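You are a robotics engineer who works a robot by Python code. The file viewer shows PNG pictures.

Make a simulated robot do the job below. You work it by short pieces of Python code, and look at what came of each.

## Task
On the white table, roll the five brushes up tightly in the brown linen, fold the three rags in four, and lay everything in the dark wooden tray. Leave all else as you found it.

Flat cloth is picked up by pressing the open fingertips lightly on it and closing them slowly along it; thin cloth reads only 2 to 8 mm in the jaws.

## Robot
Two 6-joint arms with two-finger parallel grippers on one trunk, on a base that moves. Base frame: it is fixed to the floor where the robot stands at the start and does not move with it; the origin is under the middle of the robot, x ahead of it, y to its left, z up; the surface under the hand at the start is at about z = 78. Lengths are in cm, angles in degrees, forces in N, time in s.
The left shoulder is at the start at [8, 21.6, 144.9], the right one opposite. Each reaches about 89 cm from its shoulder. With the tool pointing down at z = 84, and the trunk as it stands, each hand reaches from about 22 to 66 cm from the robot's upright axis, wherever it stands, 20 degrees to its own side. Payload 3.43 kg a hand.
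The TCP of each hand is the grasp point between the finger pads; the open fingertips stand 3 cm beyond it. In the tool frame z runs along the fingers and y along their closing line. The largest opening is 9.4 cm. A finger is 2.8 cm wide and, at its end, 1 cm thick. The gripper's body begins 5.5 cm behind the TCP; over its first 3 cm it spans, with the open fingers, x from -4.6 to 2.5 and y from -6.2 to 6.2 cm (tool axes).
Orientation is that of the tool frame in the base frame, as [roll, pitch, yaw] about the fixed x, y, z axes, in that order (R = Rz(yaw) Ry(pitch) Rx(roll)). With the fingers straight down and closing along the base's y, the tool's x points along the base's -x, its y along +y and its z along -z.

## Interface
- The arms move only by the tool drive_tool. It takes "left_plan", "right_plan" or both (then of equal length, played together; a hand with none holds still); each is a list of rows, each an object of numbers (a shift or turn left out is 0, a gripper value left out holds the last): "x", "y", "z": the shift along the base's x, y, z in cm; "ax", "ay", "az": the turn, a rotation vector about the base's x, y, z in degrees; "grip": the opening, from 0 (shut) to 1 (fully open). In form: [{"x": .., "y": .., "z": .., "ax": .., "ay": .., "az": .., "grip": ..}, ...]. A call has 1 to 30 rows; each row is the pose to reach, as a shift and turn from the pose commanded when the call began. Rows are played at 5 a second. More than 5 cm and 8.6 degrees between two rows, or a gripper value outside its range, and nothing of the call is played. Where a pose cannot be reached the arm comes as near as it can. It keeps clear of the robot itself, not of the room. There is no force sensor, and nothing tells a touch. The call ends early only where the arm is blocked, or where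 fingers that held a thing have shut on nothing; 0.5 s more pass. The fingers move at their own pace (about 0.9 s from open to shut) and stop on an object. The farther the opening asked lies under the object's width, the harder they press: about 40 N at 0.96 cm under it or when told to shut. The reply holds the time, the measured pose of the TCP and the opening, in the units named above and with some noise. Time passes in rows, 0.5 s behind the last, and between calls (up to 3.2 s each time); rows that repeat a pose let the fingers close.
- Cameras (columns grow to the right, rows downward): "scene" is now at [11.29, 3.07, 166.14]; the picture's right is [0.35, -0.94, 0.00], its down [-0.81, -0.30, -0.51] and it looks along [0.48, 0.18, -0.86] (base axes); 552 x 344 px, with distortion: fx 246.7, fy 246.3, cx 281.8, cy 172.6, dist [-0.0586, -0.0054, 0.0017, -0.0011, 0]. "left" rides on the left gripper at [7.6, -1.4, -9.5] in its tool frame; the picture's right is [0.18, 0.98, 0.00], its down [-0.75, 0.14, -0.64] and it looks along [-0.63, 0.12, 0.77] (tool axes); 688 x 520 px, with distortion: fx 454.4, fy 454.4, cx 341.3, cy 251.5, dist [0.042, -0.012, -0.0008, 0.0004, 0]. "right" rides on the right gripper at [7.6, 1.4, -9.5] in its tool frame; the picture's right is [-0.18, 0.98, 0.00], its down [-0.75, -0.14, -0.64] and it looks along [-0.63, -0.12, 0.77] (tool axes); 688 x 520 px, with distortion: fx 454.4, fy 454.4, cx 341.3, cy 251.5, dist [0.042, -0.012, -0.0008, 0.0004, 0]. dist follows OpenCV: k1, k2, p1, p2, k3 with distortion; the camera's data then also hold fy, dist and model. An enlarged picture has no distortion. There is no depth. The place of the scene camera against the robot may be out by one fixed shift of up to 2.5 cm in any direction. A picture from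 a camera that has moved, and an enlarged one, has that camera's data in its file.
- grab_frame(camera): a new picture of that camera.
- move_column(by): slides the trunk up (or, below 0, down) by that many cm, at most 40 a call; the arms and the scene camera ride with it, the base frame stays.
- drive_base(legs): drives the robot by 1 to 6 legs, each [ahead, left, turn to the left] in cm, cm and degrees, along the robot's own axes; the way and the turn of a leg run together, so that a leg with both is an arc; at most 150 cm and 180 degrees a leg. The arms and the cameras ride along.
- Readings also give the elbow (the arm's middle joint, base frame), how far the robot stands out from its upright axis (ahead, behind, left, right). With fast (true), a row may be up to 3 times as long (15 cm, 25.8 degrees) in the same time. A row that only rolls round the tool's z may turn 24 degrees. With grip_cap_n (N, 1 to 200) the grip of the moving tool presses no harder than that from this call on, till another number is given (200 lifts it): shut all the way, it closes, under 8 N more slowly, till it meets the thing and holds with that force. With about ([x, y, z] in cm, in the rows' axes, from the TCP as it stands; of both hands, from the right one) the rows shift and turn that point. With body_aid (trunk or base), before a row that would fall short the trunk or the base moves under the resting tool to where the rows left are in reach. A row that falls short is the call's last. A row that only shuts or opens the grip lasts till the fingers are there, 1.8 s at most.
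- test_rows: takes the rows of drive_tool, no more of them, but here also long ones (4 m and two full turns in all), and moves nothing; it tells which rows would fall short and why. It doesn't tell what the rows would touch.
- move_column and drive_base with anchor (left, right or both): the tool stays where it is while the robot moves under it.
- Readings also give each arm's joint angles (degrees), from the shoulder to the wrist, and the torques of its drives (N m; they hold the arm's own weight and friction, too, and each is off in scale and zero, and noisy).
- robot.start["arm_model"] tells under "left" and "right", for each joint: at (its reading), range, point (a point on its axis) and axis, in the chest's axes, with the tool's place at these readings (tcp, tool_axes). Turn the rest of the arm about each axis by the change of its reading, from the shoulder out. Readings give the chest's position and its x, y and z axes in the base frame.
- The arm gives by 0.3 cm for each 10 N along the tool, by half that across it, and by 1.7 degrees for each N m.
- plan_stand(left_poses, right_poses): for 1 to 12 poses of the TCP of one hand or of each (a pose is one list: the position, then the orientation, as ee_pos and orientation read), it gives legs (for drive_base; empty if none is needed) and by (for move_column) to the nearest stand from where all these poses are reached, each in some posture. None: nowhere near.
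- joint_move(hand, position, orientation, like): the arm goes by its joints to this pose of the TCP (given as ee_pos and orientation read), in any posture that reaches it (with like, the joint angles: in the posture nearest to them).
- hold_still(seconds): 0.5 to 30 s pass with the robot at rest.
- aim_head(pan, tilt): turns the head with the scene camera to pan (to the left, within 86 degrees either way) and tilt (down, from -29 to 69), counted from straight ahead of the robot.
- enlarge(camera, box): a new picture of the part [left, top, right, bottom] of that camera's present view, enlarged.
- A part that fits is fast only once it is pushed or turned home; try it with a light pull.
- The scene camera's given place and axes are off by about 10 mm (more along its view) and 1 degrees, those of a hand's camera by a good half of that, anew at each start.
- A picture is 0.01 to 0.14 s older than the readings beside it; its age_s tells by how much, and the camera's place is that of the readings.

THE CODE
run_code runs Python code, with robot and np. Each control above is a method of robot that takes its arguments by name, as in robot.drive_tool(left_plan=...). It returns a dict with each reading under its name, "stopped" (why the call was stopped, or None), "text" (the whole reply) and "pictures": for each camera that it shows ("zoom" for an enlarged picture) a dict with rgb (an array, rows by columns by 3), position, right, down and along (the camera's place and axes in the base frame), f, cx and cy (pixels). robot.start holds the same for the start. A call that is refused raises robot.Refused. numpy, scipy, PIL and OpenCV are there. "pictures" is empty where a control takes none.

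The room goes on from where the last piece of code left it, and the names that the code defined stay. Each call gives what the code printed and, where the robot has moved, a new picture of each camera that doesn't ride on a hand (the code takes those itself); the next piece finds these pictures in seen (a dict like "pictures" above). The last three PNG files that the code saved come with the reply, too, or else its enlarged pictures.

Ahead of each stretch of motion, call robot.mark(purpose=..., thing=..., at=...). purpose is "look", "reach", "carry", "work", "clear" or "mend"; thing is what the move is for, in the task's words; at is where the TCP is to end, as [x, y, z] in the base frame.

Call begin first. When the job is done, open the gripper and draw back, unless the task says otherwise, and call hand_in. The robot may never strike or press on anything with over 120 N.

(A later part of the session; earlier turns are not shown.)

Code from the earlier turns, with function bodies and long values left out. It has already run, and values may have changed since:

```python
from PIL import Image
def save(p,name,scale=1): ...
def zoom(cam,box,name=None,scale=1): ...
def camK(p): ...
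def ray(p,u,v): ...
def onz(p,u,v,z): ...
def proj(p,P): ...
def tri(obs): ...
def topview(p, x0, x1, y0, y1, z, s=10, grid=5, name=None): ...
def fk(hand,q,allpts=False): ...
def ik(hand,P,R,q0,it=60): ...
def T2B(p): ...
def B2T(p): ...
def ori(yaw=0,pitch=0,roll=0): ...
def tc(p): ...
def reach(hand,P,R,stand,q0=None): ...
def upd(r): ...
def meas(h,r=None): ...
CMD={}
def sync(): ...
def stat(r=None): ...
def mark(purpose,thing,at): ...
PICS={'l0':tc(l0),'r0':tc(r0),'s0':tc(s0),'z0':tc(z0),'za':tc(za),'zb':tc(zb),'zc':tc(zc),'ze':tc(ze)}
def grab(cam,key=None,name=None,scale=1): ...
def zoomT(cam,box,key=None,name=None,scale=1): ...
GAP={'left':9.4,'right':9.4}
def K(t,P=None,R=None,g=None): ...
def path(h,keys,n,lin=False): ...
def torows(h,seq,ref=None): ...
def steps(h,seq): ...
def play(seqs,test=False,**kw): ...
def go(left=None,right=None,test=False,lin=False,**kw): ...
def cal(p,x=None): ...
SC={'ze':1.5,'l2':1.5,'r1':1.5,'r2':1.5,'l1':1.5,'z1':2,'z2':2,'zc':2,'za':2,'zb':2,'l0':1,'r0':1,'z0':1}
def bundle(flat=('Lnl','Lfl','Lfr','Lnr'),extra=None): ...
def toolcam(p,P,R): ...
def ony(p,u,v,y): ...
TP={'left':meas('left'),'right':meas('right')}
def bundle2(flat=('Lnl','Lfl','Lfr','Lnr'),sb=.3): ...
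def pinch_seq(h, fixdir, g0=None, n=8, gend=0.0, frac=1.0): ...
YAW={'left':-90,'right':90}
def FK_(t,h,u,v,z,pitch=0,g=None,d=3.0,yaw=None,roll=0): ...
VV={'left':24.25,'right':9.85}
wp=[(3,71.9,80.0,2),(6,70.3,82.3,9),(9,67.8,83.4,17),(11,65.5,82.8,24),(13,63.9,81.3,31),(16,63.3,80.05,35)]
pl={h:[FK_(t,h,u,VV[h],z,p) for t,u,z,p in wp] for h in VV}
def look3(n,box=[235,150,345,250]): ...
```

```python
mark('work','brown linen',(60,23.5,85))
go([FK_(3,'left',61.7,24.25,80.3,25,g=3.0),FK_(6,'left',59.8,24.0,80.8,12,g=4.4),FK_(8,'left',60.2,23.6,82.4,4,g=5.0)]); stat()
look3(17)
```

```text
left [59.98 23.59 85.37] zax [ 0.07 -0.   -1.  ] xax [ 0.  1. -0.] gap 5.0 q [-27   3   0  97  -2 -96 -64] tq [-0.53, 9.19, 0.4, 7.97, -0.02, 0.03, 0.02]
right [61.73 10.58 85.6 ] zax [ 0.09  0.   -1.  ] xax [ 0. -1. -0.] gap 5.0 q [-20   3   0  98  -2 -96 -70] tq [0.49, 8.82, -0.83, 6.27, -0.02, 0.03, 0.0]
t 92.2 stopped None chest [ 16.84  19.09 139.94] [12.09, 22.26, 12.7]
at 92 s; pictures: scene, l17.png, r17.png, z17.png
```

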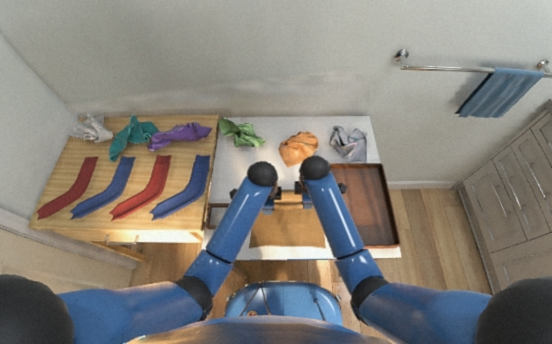

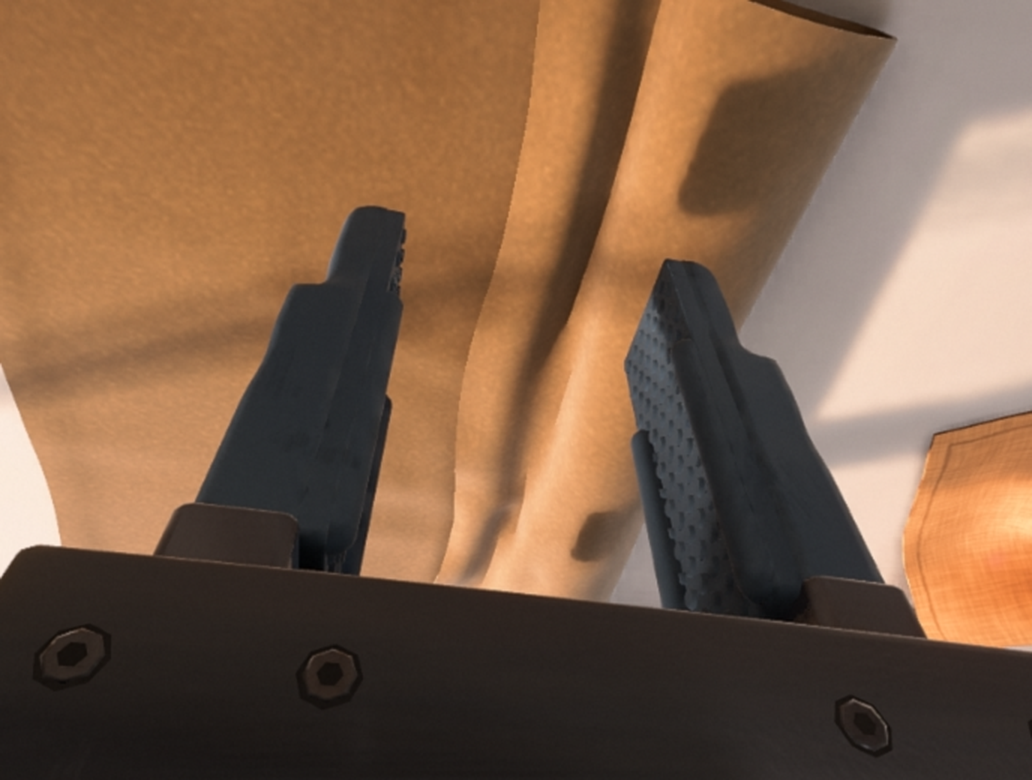

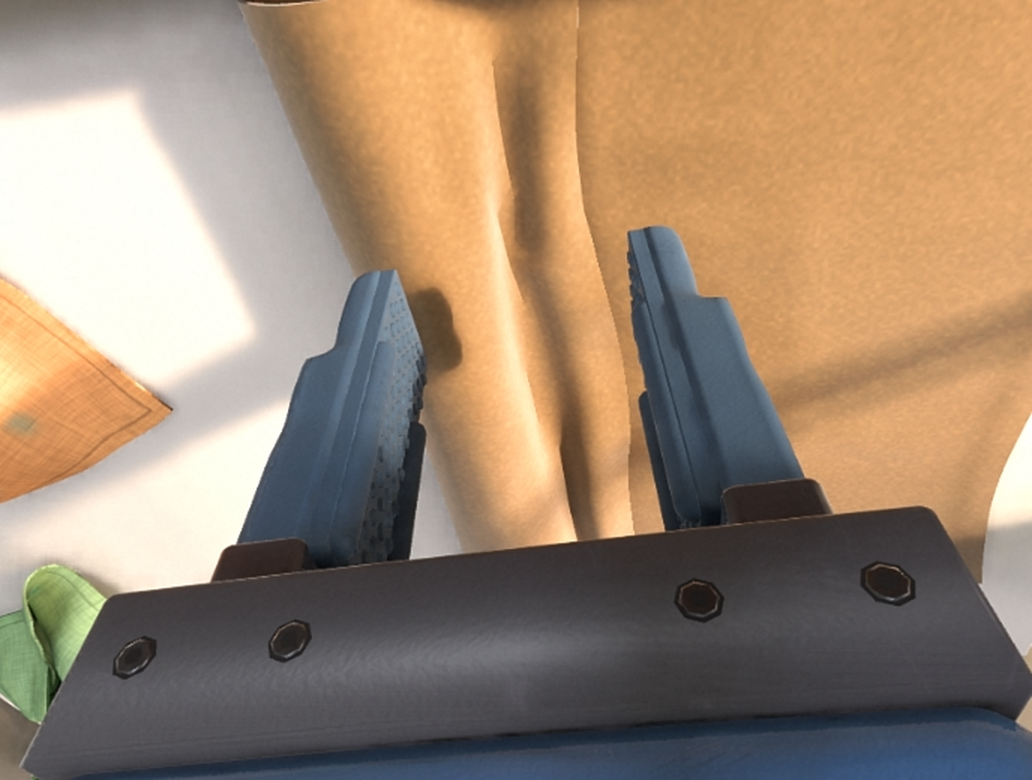

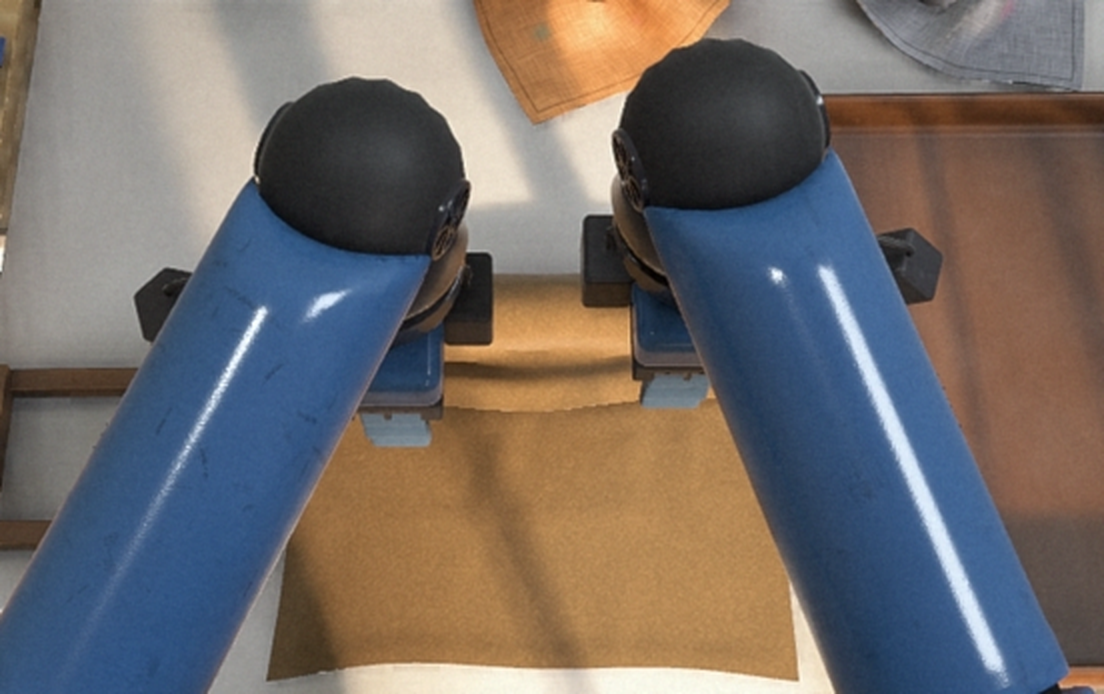

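```python
def tv3(n,x0,x1,y0,y1,z,s=16,name='t0.png',keys=None,grid=1):
    ims=[topview(cal(k),x0,x1,y0,y1,z,s=s,grid=grid) for k in (keys or ['l%s'%n,'r%s'%n,'z%s'%n])]
    Image.fromarray(np.vstack(ims)).save(name)
tv3(17,57,70,1,33,79.0,s=28)
```

```text
at 92 s; pictures: t0.png
```

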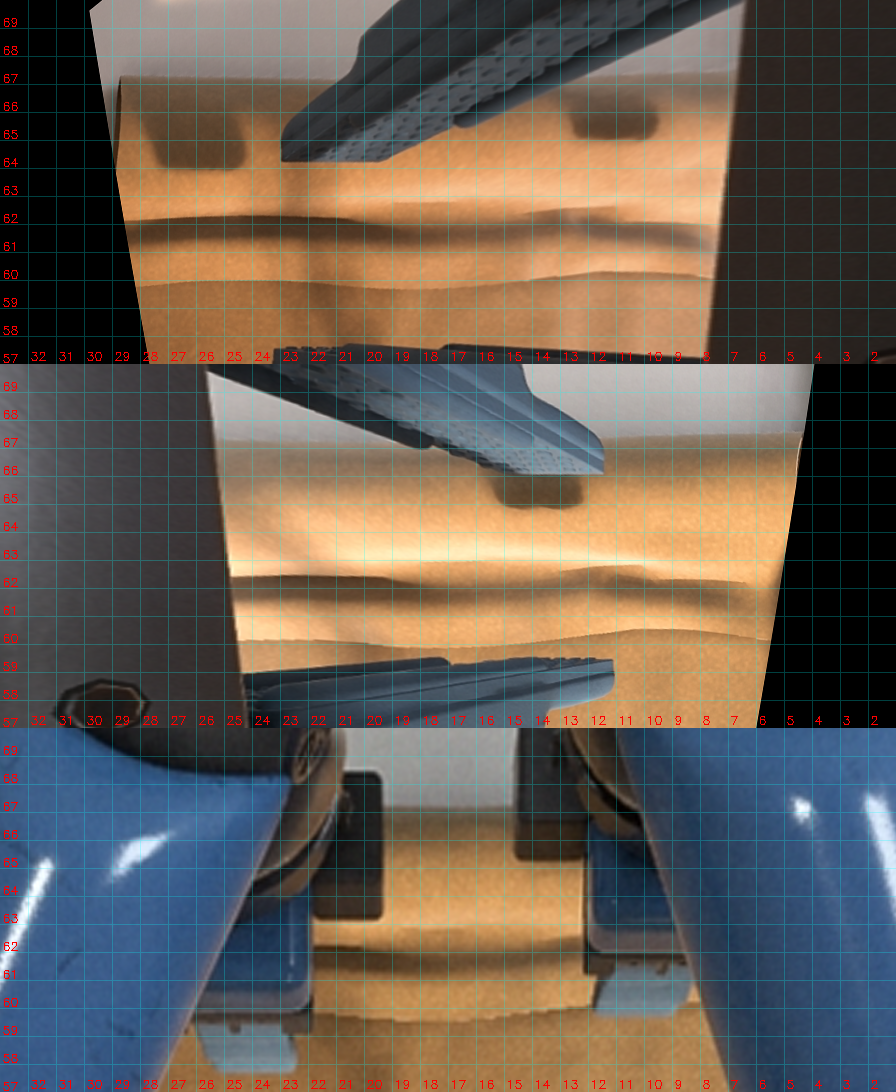

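```python
VV={'left':21.7,'right':10.3}
def tst(lst):
    seqs={h:[(k['P'],k['R'],5.0) for k in lst[h]] for h in lst}
    r=robot.test_rows(**{h+'_plan':torows(h,s) for h,s in seqs.items()}); print(r['text'])
a=[(65.3,82.5,0),(65.3,78.5,0),(65,79.7,30),(64.2,80.6,65)]
tst({h:[FK_(0,h,u,VV[h],z,p) for u,z,p in a] for h in VV})
tst({'left':[FK_(0,'left',u,VV['left'],z,p) for u,z,p in a+[a[-1]]*3],'right':[FK_(0,'right',u,VV['right'],z,p) for u,z,p in a+[(63,81,20),(62.5,80,-15),(62.5,80,-30)]]})
tst({'left':[FK_(0,'left',u,VV['left'],z,p) for u,z,p in a+[(62,85,90)]*4],'right':[FK_(0,'right',u,VV['right'],z,p) for u,z,p in a+[(62,85,90),(61,84,20),(60,84,-30),(60,84,-45)]]})
```

```text
every row is in reach
every row is in reach
right hand would fall short: row 7, 8 (row 7: joint 5 at its end (1 is at the shoulder); short by 0.3 cm and 10.0 degrees; no clear posture reaches the last pose from here; it does with the base 42.4 cm ahead and 42.4 to the left; it does with the tool turned by [6.0, -29.0, 0.0] degrees about the base axes; with body_aid the robot looks for a place from which the rows are in reach)
at 92 s; pictures: scene
```

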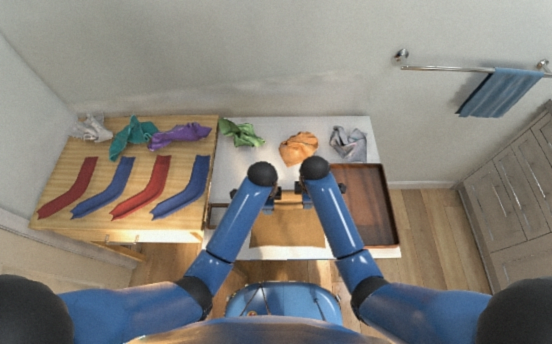

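```python
mark('reach','brown linen',(65.3,21.7,81.5))
pl={h:[FK_(4,h,65.0,VV[h],82.0,0,g=5.6),FK_(5,h,65.1,VV[h],81.0,0),FK_(8,h,65.15,VV[h],78.5,0)] for h in VV}
go(pl['left'],pl['right']); stat()
look3(18)
```

```text
left [65.16 21.69 81.54] zax [ 0. -0. -1.] xax [ 0.  1. -0.] gap 5.48 q [-25  15   0  75   0 -90 -65] tq [-0.65, 11.62, 0.39, 8.31, 0.0, 0.05, 0.07]
right [65.17 10.27 81.53] zax [ 0.01  0.01 -1.  ] xax [-0.   -1.   -0.01] gap 5.48 q [-17  11   0  81   0 -91 -73] tq [0.51, 10.49, -0.9, 6.44, -0.02, -0.06, 0.03]
t 94.3 stopped None chest [ 16.79  19.11 139.94] [12.09, 22.26, 12.7]
at 94 s; pictures: scene, l18.png, r18.png, z18.png
```

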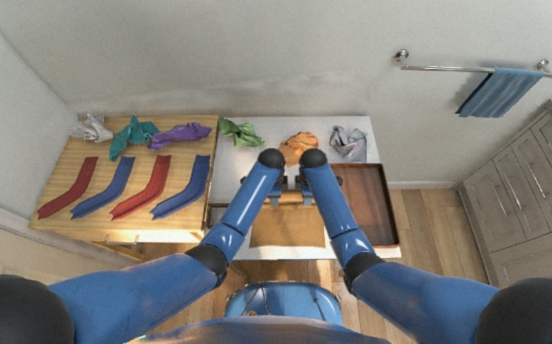

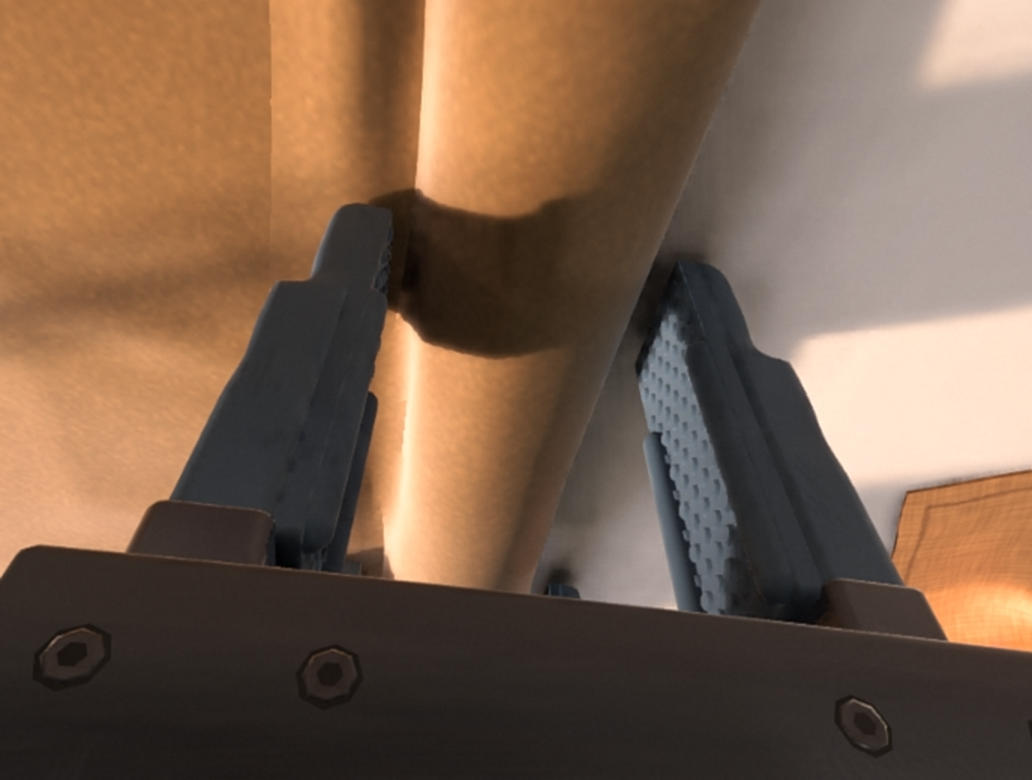

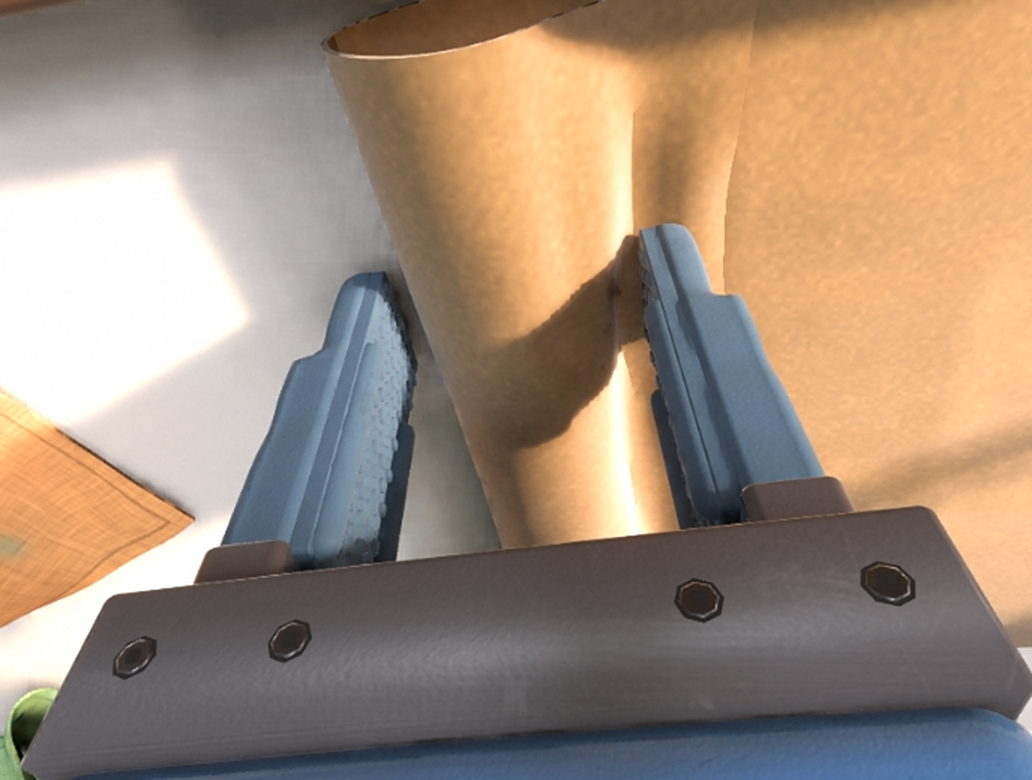

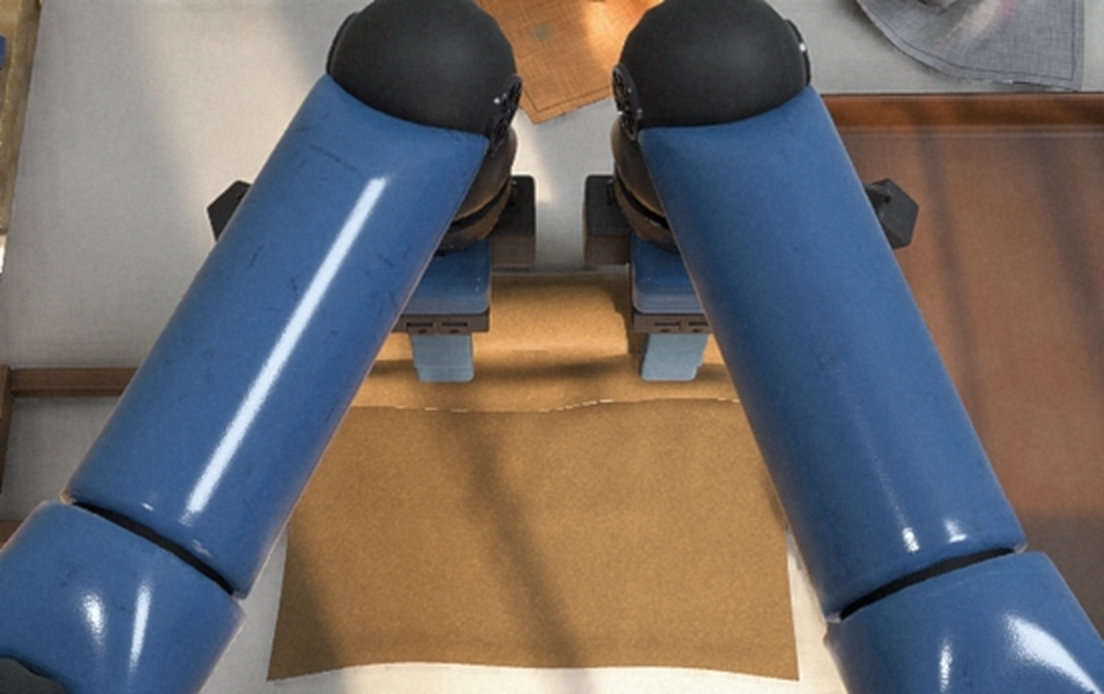

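```python
pl={h:[FK_(2,h,65.3,VV[h],78.5,0,g=4.2),FK_(5,h,65.35,VV[h],78.52,0,g=2.6),K(6,g=1.8)] for h in VV}
go(pl['left'],pl['right'],grip_cap_n=8); stat()
look3(19)
```

```text
left [65.35 21.7  81.49] zax [-0. -0. -1.] xax [ 0.  1. -0.] gap 3.38 q [-25  15   0  74   0 -90 -65] tq [-0.27, 12.68, 0.31, 8.05, -0.08, 0.38, 0.08]
right [65.36 10.25 81.54] zax [ 0.    0.01 -1.  ] xax [ 0.   -1.   -0.01] gap 3.32 q [-17  11   0  80   0 -91 -73] tq [0.28, 10.15, -0.87, 5.99, 0.11, -0.13, 0.02]
t 97.5 stopped None chest [ 16.78  19.1  139.93] [12.09, 22.26, 12.7]
at 98 s; pictures: scene, l19.png, r19.png, z19.png
```

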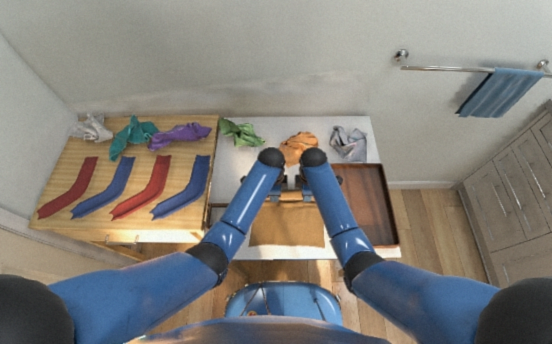

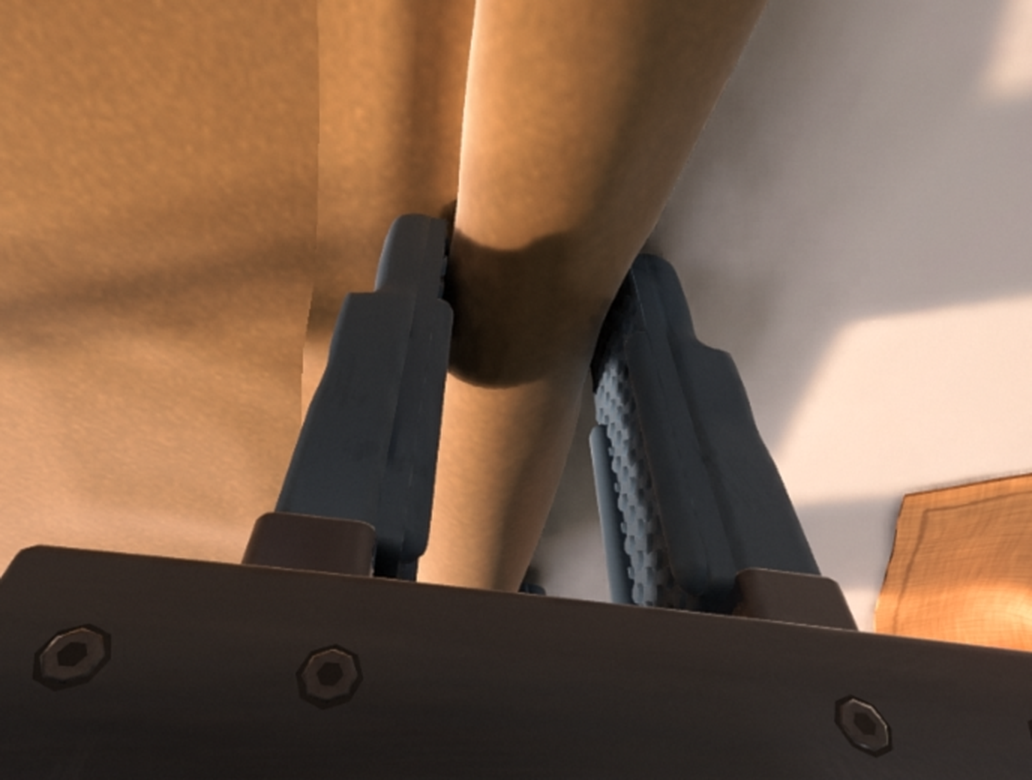

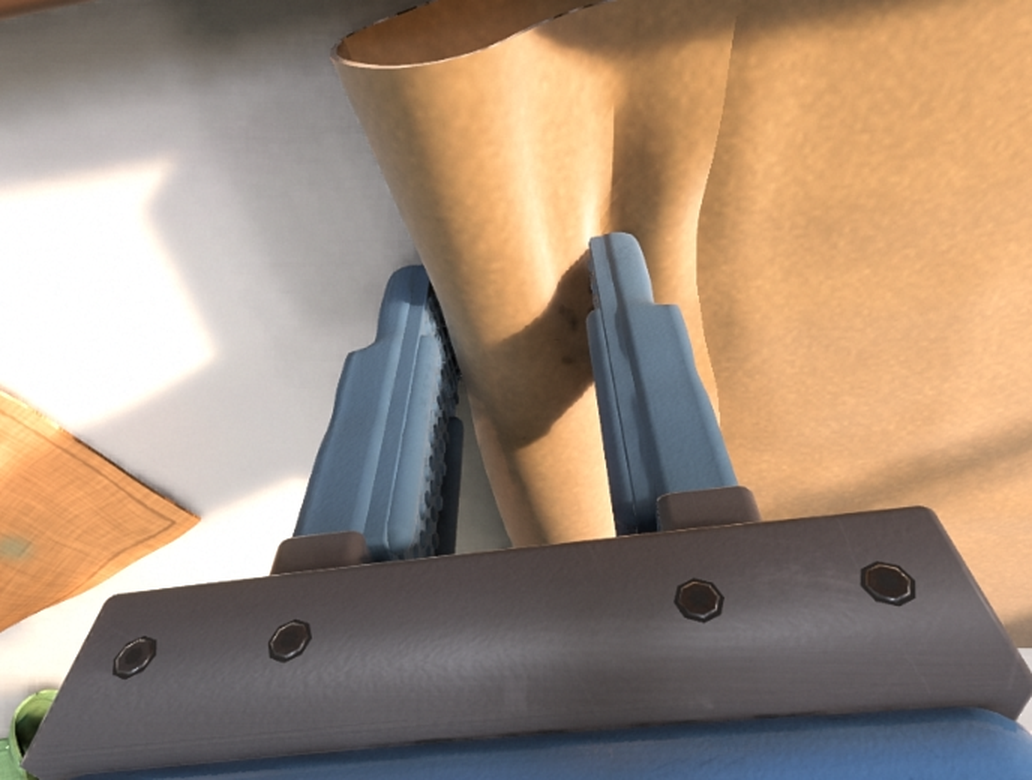

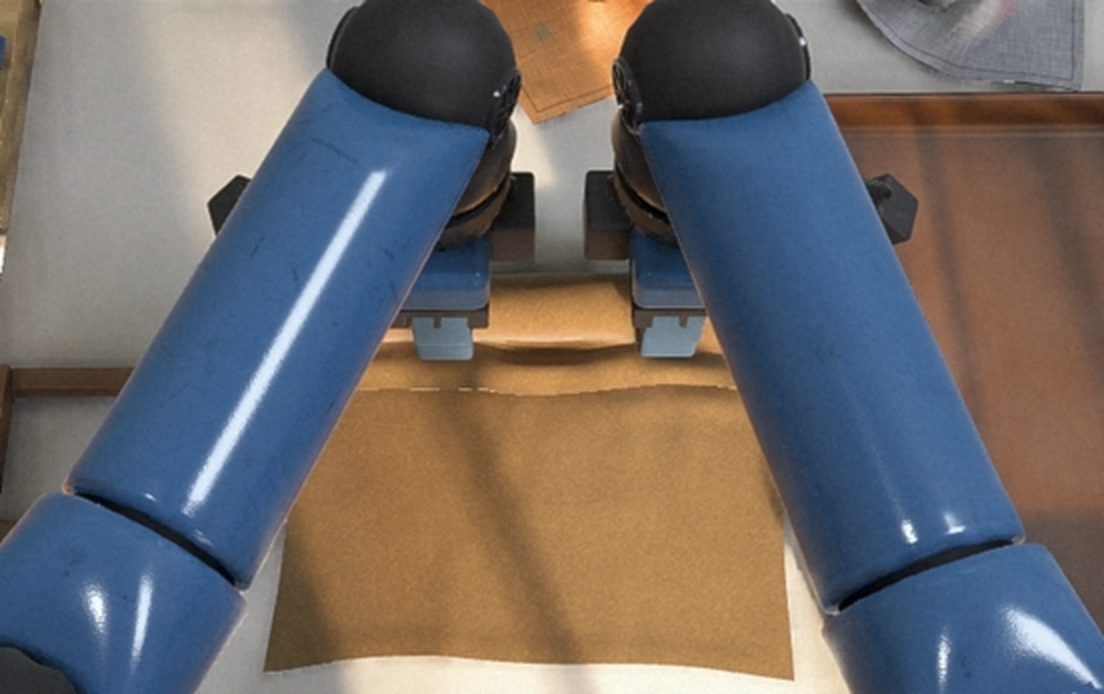

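```python
def Qpose(t,h,Qu,Qz,th,gap,g=None,v=None):
    a=np.radians(th); r=1.0+gap/2
    return FK_(t,h,Qu+r*np.cos(a),VV[h] if v is None else v,Qz+r*np.sin(a),th,g=g)
ths=[4,10,17,24,31,38,45,52,58,63,65]
pl={h:[Qpose(i+1,h,62.67+1.0*th/65,78.52,th,3.35) for i,th in enumerate(ths)] for h in VV}
mark('work','brown linen',pl['left'][-1]['P'])
go(pl['left'],pl['right']); stat()
look3(20)
```

```text
!! clock: 99.4
left_ee_pos: [57.16, 34.88, 82.48]
left_orientation: [138.8, -0.1, 102.5]
left_finger_gap: 1.78
left_joint angles: [-37.3, -5.9, 0.0, 92.5, -29.0, -55.4, -42.8]
left_joint torques: [-0.81, 6.71, 0.16, 9.39, -0.52, 0.62, 0.05]
left_elbow: [15.3, 45.1, 103.5]
right_ee_pos: [59.7, 23.76, 82.54]
right_orientation: [-139.1, 0.0, -77.7]
right_finger_gap: 2.0
right_joint angles: [-26.8, -11.0, 0.0, 97.6, -22.5, -51.1, -54.3]
right_joint torques: [0.87, 5.04, -0.92, 6.49, -0.29, 0.51, -0.03]
right_elbow: [22.2, 0.9, 103.7]
left joints allow a turn about the tool's z of: [130.0, -170.0]
right joints allow a turn about the tool's z of: [170.0, -110.0]
trunk travel left (down, up): [-73.1, 10.9]
robot x, y, heading: [12.09, 22.26, 12.7]
stands out: [50.0, 41.0, 38.0, 34.0]
chest position: [12.33, 22.3, 139.93]
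chest axes: [[0.976, 0.2176, -0.0007], [-0.2176, 0.976, 0.0001], [0.0007, 0.0001, 1.0]]
head pan, tilt: [-0.1, 60.0]
stopped in row 7 (right hand): the held thing left the tool; the commanded pose is now the measured one
Traceback (most recent call last):
  File "code36", line 8, in <module>
    go(pl['left'],pl['right']); stat()
    ~~^^^^^^^^^^^^^^^^^^^^^^^^
  File "code9", line 51, in go
    return play({h:path(h,k,n,lin) for h,k in d.items()},test,**kw)
  File "code9", line 46, in play
    raise Exception('stopped')
Exception: stopped
at 100 s; pictures: scene
```

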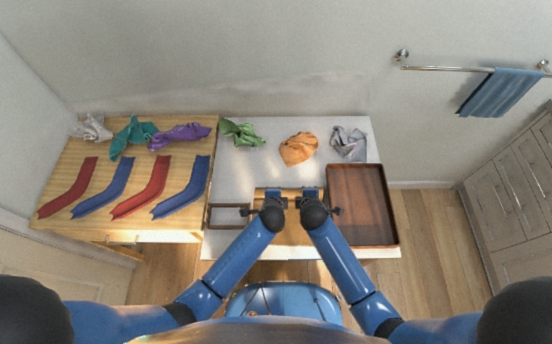

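```python
stat(); look3(20)
```

```text
left [63.35 21.68 82.48] zax [ 0.66  0.   -0.75] xax [0. 1. 0.] gap 1.78 q [-37  -6   0  92 -29 -55 -43] tq [-0.81, 6.71, 0.16, 9.39, -0.52, 0.62, 0.05]
right [63.43 10.28 82.54] zax [ 0.65 -0.   -0.76] xax [-0. -1.  0.] gap 2.0 q [-27 -11   0  98 -22 -51 -54] tq [0.87, 5.04, -0.92, 6.49, -0.29, 0.51, -0.03]
t 99.4 stopped stopped in row 7 (right hand): the held thing left the tool; the commanded pose is now the measured one chest [ 16.86  19.1  139.93] [12.09, 22.26, 12.7]
at 100 s; pictures: l20.png, r20.png, z20.png
```

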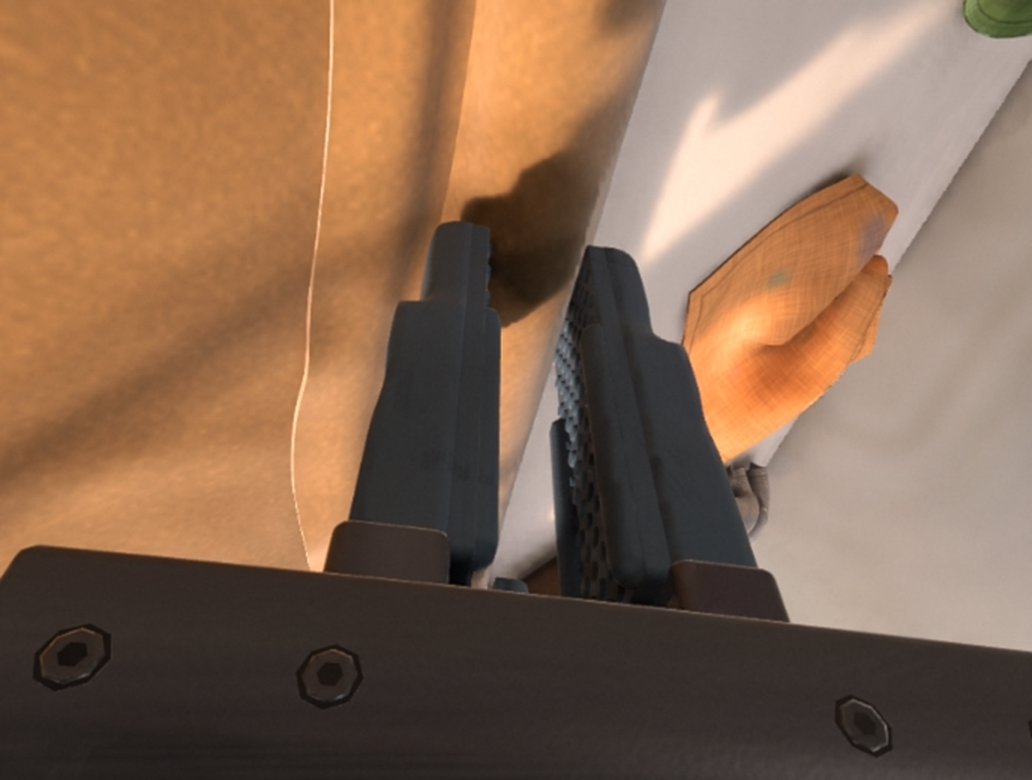

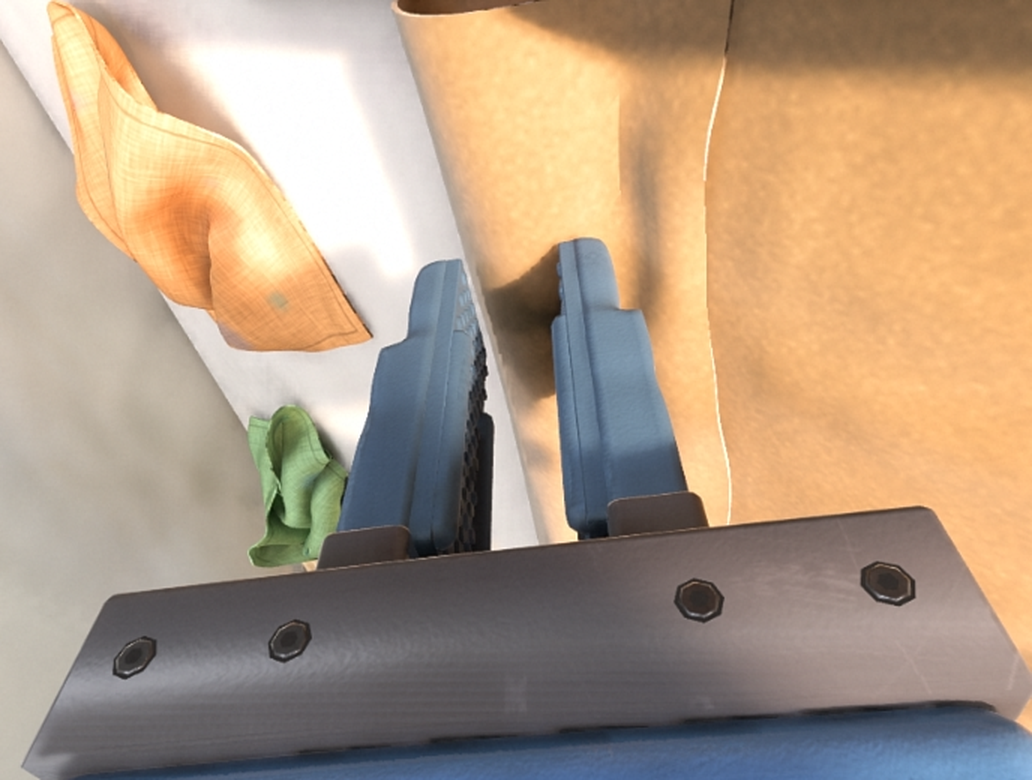

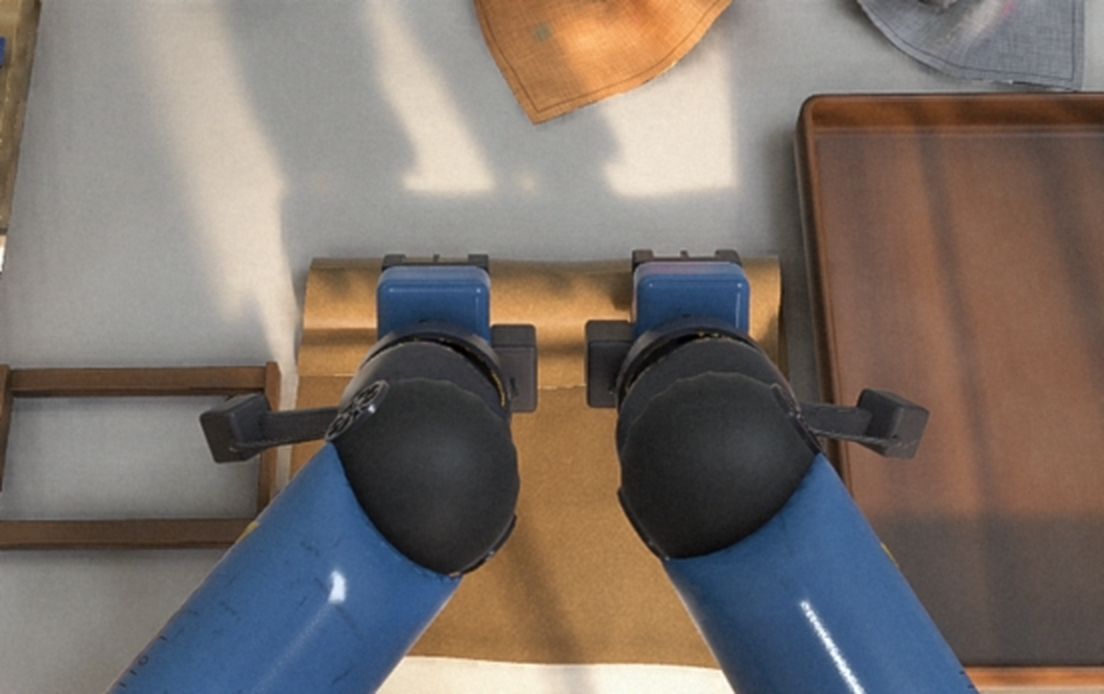

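```python
tv3(20,57,71,1,33,79.0,s=26)
zoomT('scene',[243,180,273,205],'zA','zA.png',1.5); zoomT('scene',[300,180,330,205],'zB','zB.png',1.5);
```

```text
at 100 s; pictures: t0.png, zA.png, zB.png
```

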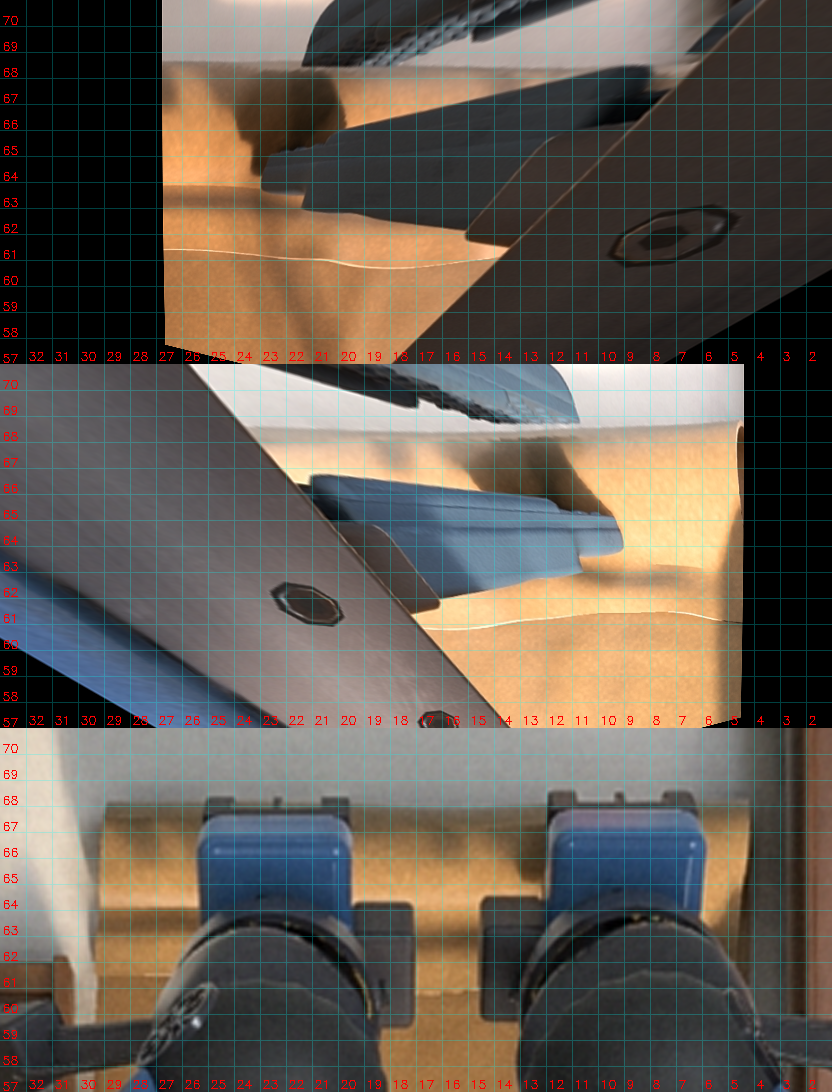

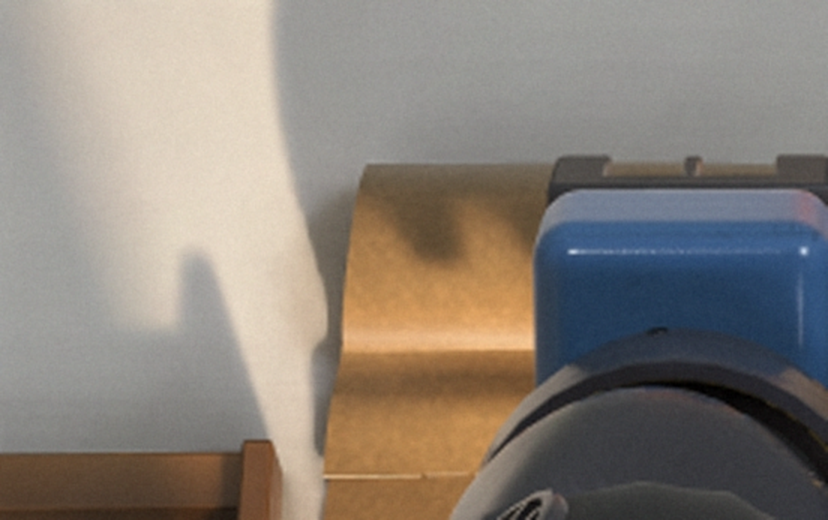

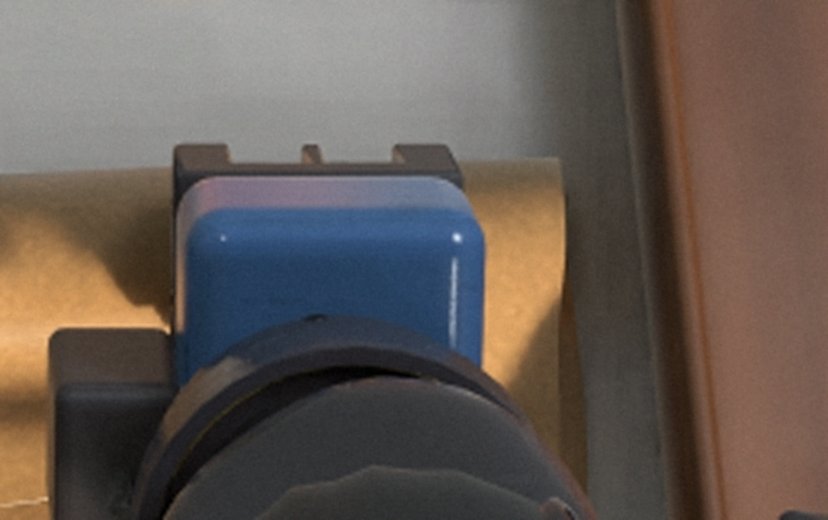

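```python
q=toolcam(cal('l2'),*TP['left'])
def onx(p,u,v,x):
    c,w=ray(p,u,v); return c+w*(x-c[0])/w[0]
# outline in l19 (gap 3.38): near finger, +x face
for uv in [(445,218),(400,214),(386,232),(376,291),(347,295),(330,345),(322,372),(279,513),(452,303),(630,254),(668,257),(682,275),(702,343),(733,353),(795,570)]:
    print(uv,onx(q,uv[0]/1.5,uv[1]/1.5,1.36),onx(q,uv[0]/1.5,uv[1]/1.5,1.0))
```

```text
(445, 218) [ 1.36 -1.82  3.07] [ 1.   -1.82  3.75]
(400, 214) [ 1.36 -2.65  2.92] [ 1.   -2.7   3.59]
(386, 232) [ 1.36 -2.8   2.18] [ 1.   -2.87  2.81]
(376, 291) [ 1.36 -2.7   0.31] [ 1.   -2.76  0.84]
(347, 295) [ 1.36 -3.11  0.08] [ 1.   -3.19  0.59]
(330, 345) [ 1.36 -3.11 -1.18] [ 1.   -3.19 -0.74]
(322, 372) [ 1.36 -3.1  -1.76] [ 1.   -3.18 -1.36]
(279, 513) [ 1.36 -3.06 -4.1 ] [ 1.   -3.14 -3.83]
(452, 303) [ 1.36 -1.5   0.32] [ 1.   -1.49  0.84]
(630, 254) [1.36 1.8  2.92] [1.   2.01 3.6 ]
(668, 257) [1.36 2.6  3.06] [1.   2.85 3.75]
(682, 275) [1.36 2.77 2.45] [1.   3.03 3.1 ]
(702, 343) [1.36 2.69 0.31] [1.   2.95 0.83]
(733, 353) [1.36 3.2  0.16] [1.   3.48 0.68]
(795, 570) [ 1.36  2.86 -4.04] [ 1.    3.13 -3.76]
at 100 s; pictures: none, as the robot has not moved
```

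```python
q=toolcam(cal('fr1'),*TP['right']); qq=dict(q); qq.update({k:PICS['r2'][k] for k in ['f','cx','cy','fy','dist']})
print([onx(qq,u/1.5,v/1.5,2.5) for u,v in [(105,598),(930,508)]],[onz(qq,u/1.5,v/1.5,-5.5) for u,v in [(105,598),(930,508)]])
mark('mend','brown linen',(66.35,21.7,81.2))
pl={h:[FK_(2,h,65.2,VV[h],81.6,29,g=3.4),FK_(6,h,66.0,VV[h],81.5,0,g=5.6),FK_(9,h,66.1,VV[h],78.5,0),FK_(12,h,66.35,VV[h],78.45,0,g=4.0),FK_(14,h,66.35,VV[h],78.15,0)] for h in VV}
go(pl['left'],pl['right']); stat()
look3(21)
```

```text
[array([ 2.5 , -4.54, -5.61]), array([ 2.5 ,  4.54, -5.63])] [array([ 2.35, -4.69, -5.5 ]), array([ 2.32,  4.63, -5.5 ])]
left [66.34 21.73 81.22] zax [-0. -0. -1.] xax [ 0.  1. -0.] gap 3.97 q [-24  17   0  71   0 -88 -66] tq [-0.47, 12.91, 0.02, 7.64, 0.04, 0.04, -0.02]
right [66.33 10.3  81.21] zax [ 0.  0. -1.] xax [-0. -1. -0.] gap 3.97 q [-17  13   0  77   0 -90 -73] tq [0.47, 11.35, -0.86, 5.7, -0.02, 0.06, 0.03]
t 103.8 stopped None chest [ 16.76  19.1  139.94] [12.09, 22.26, 12.7]
at 104 s; pictures: scene, l21.png, r21.png, z21.png
```

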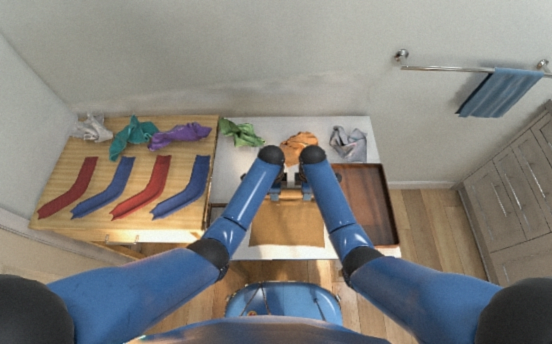

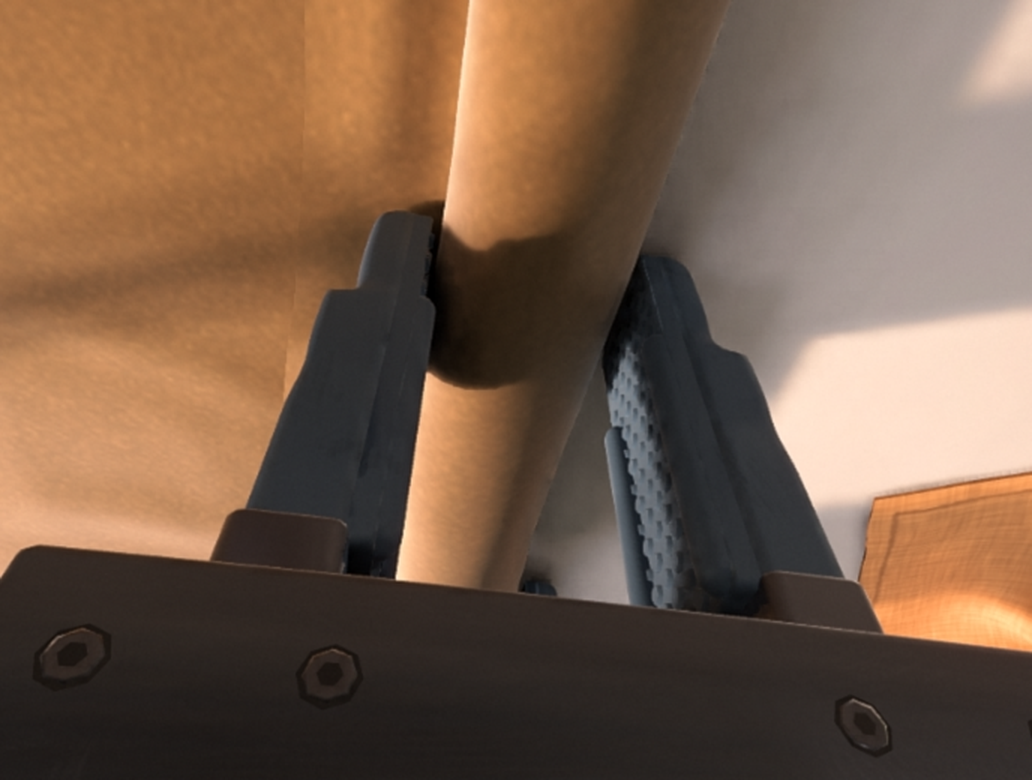

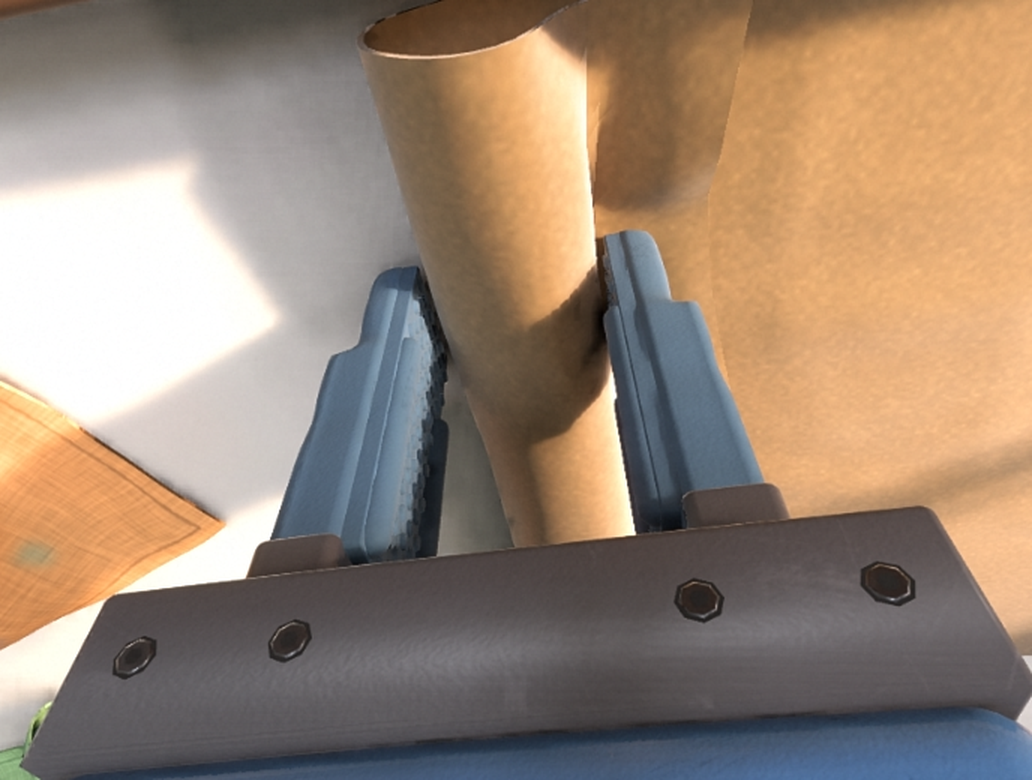

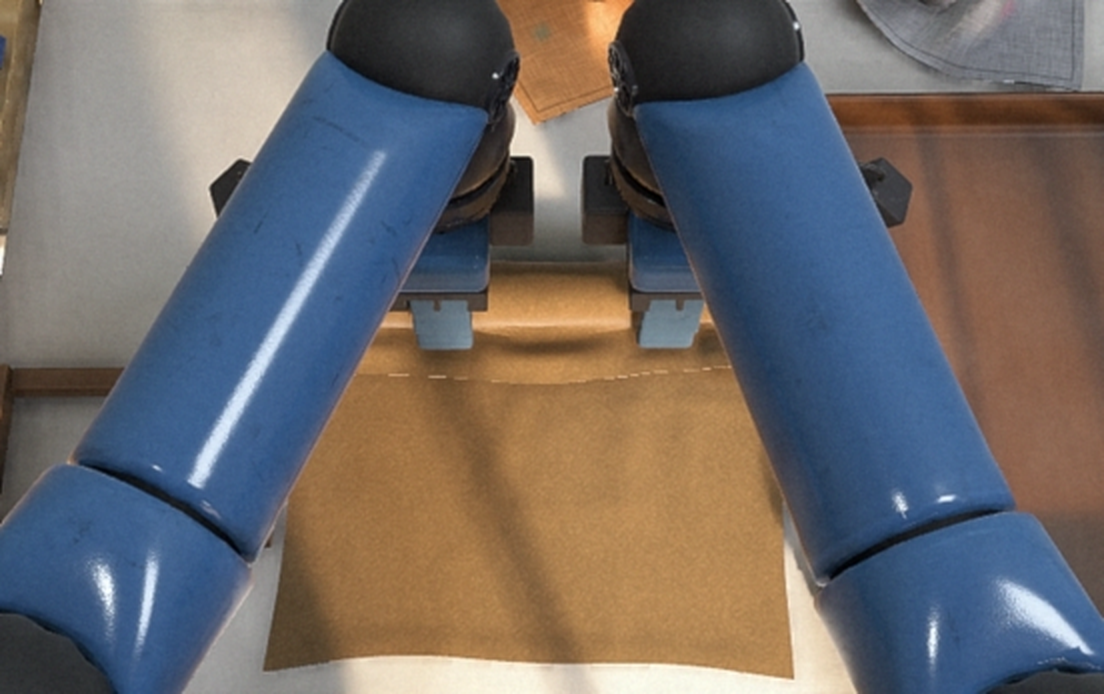

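```python
mark('reach','brown linen',(66.3,21.7,81.15))
pl={h:[K(1,g=1.2)] for h in VV}
go(pl['left'],pl['right'],grip_cap_n=15); stat()
look3(22)
```

```text
left [66.29 21.75 81.27] zax [ 0.   -0.01 -1.  ] xax [ 0.    1.   -0.01] gap 3.27 q [-24  17   0  72   0 -88 -66] tq [-0.21, 12.3, 0.14, 7.11, 0.21, 0.12, -0.01]
right [66.33 10.29 81.26] zax [ 0. -0. -1.] xax [ 0. -1.  0.] gap 3.19 q [-17  13   0  77   0 -90 -73] tq [0.53, 11.02, -0.84, 5.27, 0.11, -0.05, 0.0]
t 105.7 stopped None chest [ 16.75  19.12 139.93] [12.09, 22.26, 12.7]
at 108 s; pictures: scene, l22.png, r22.png, z22.png
```

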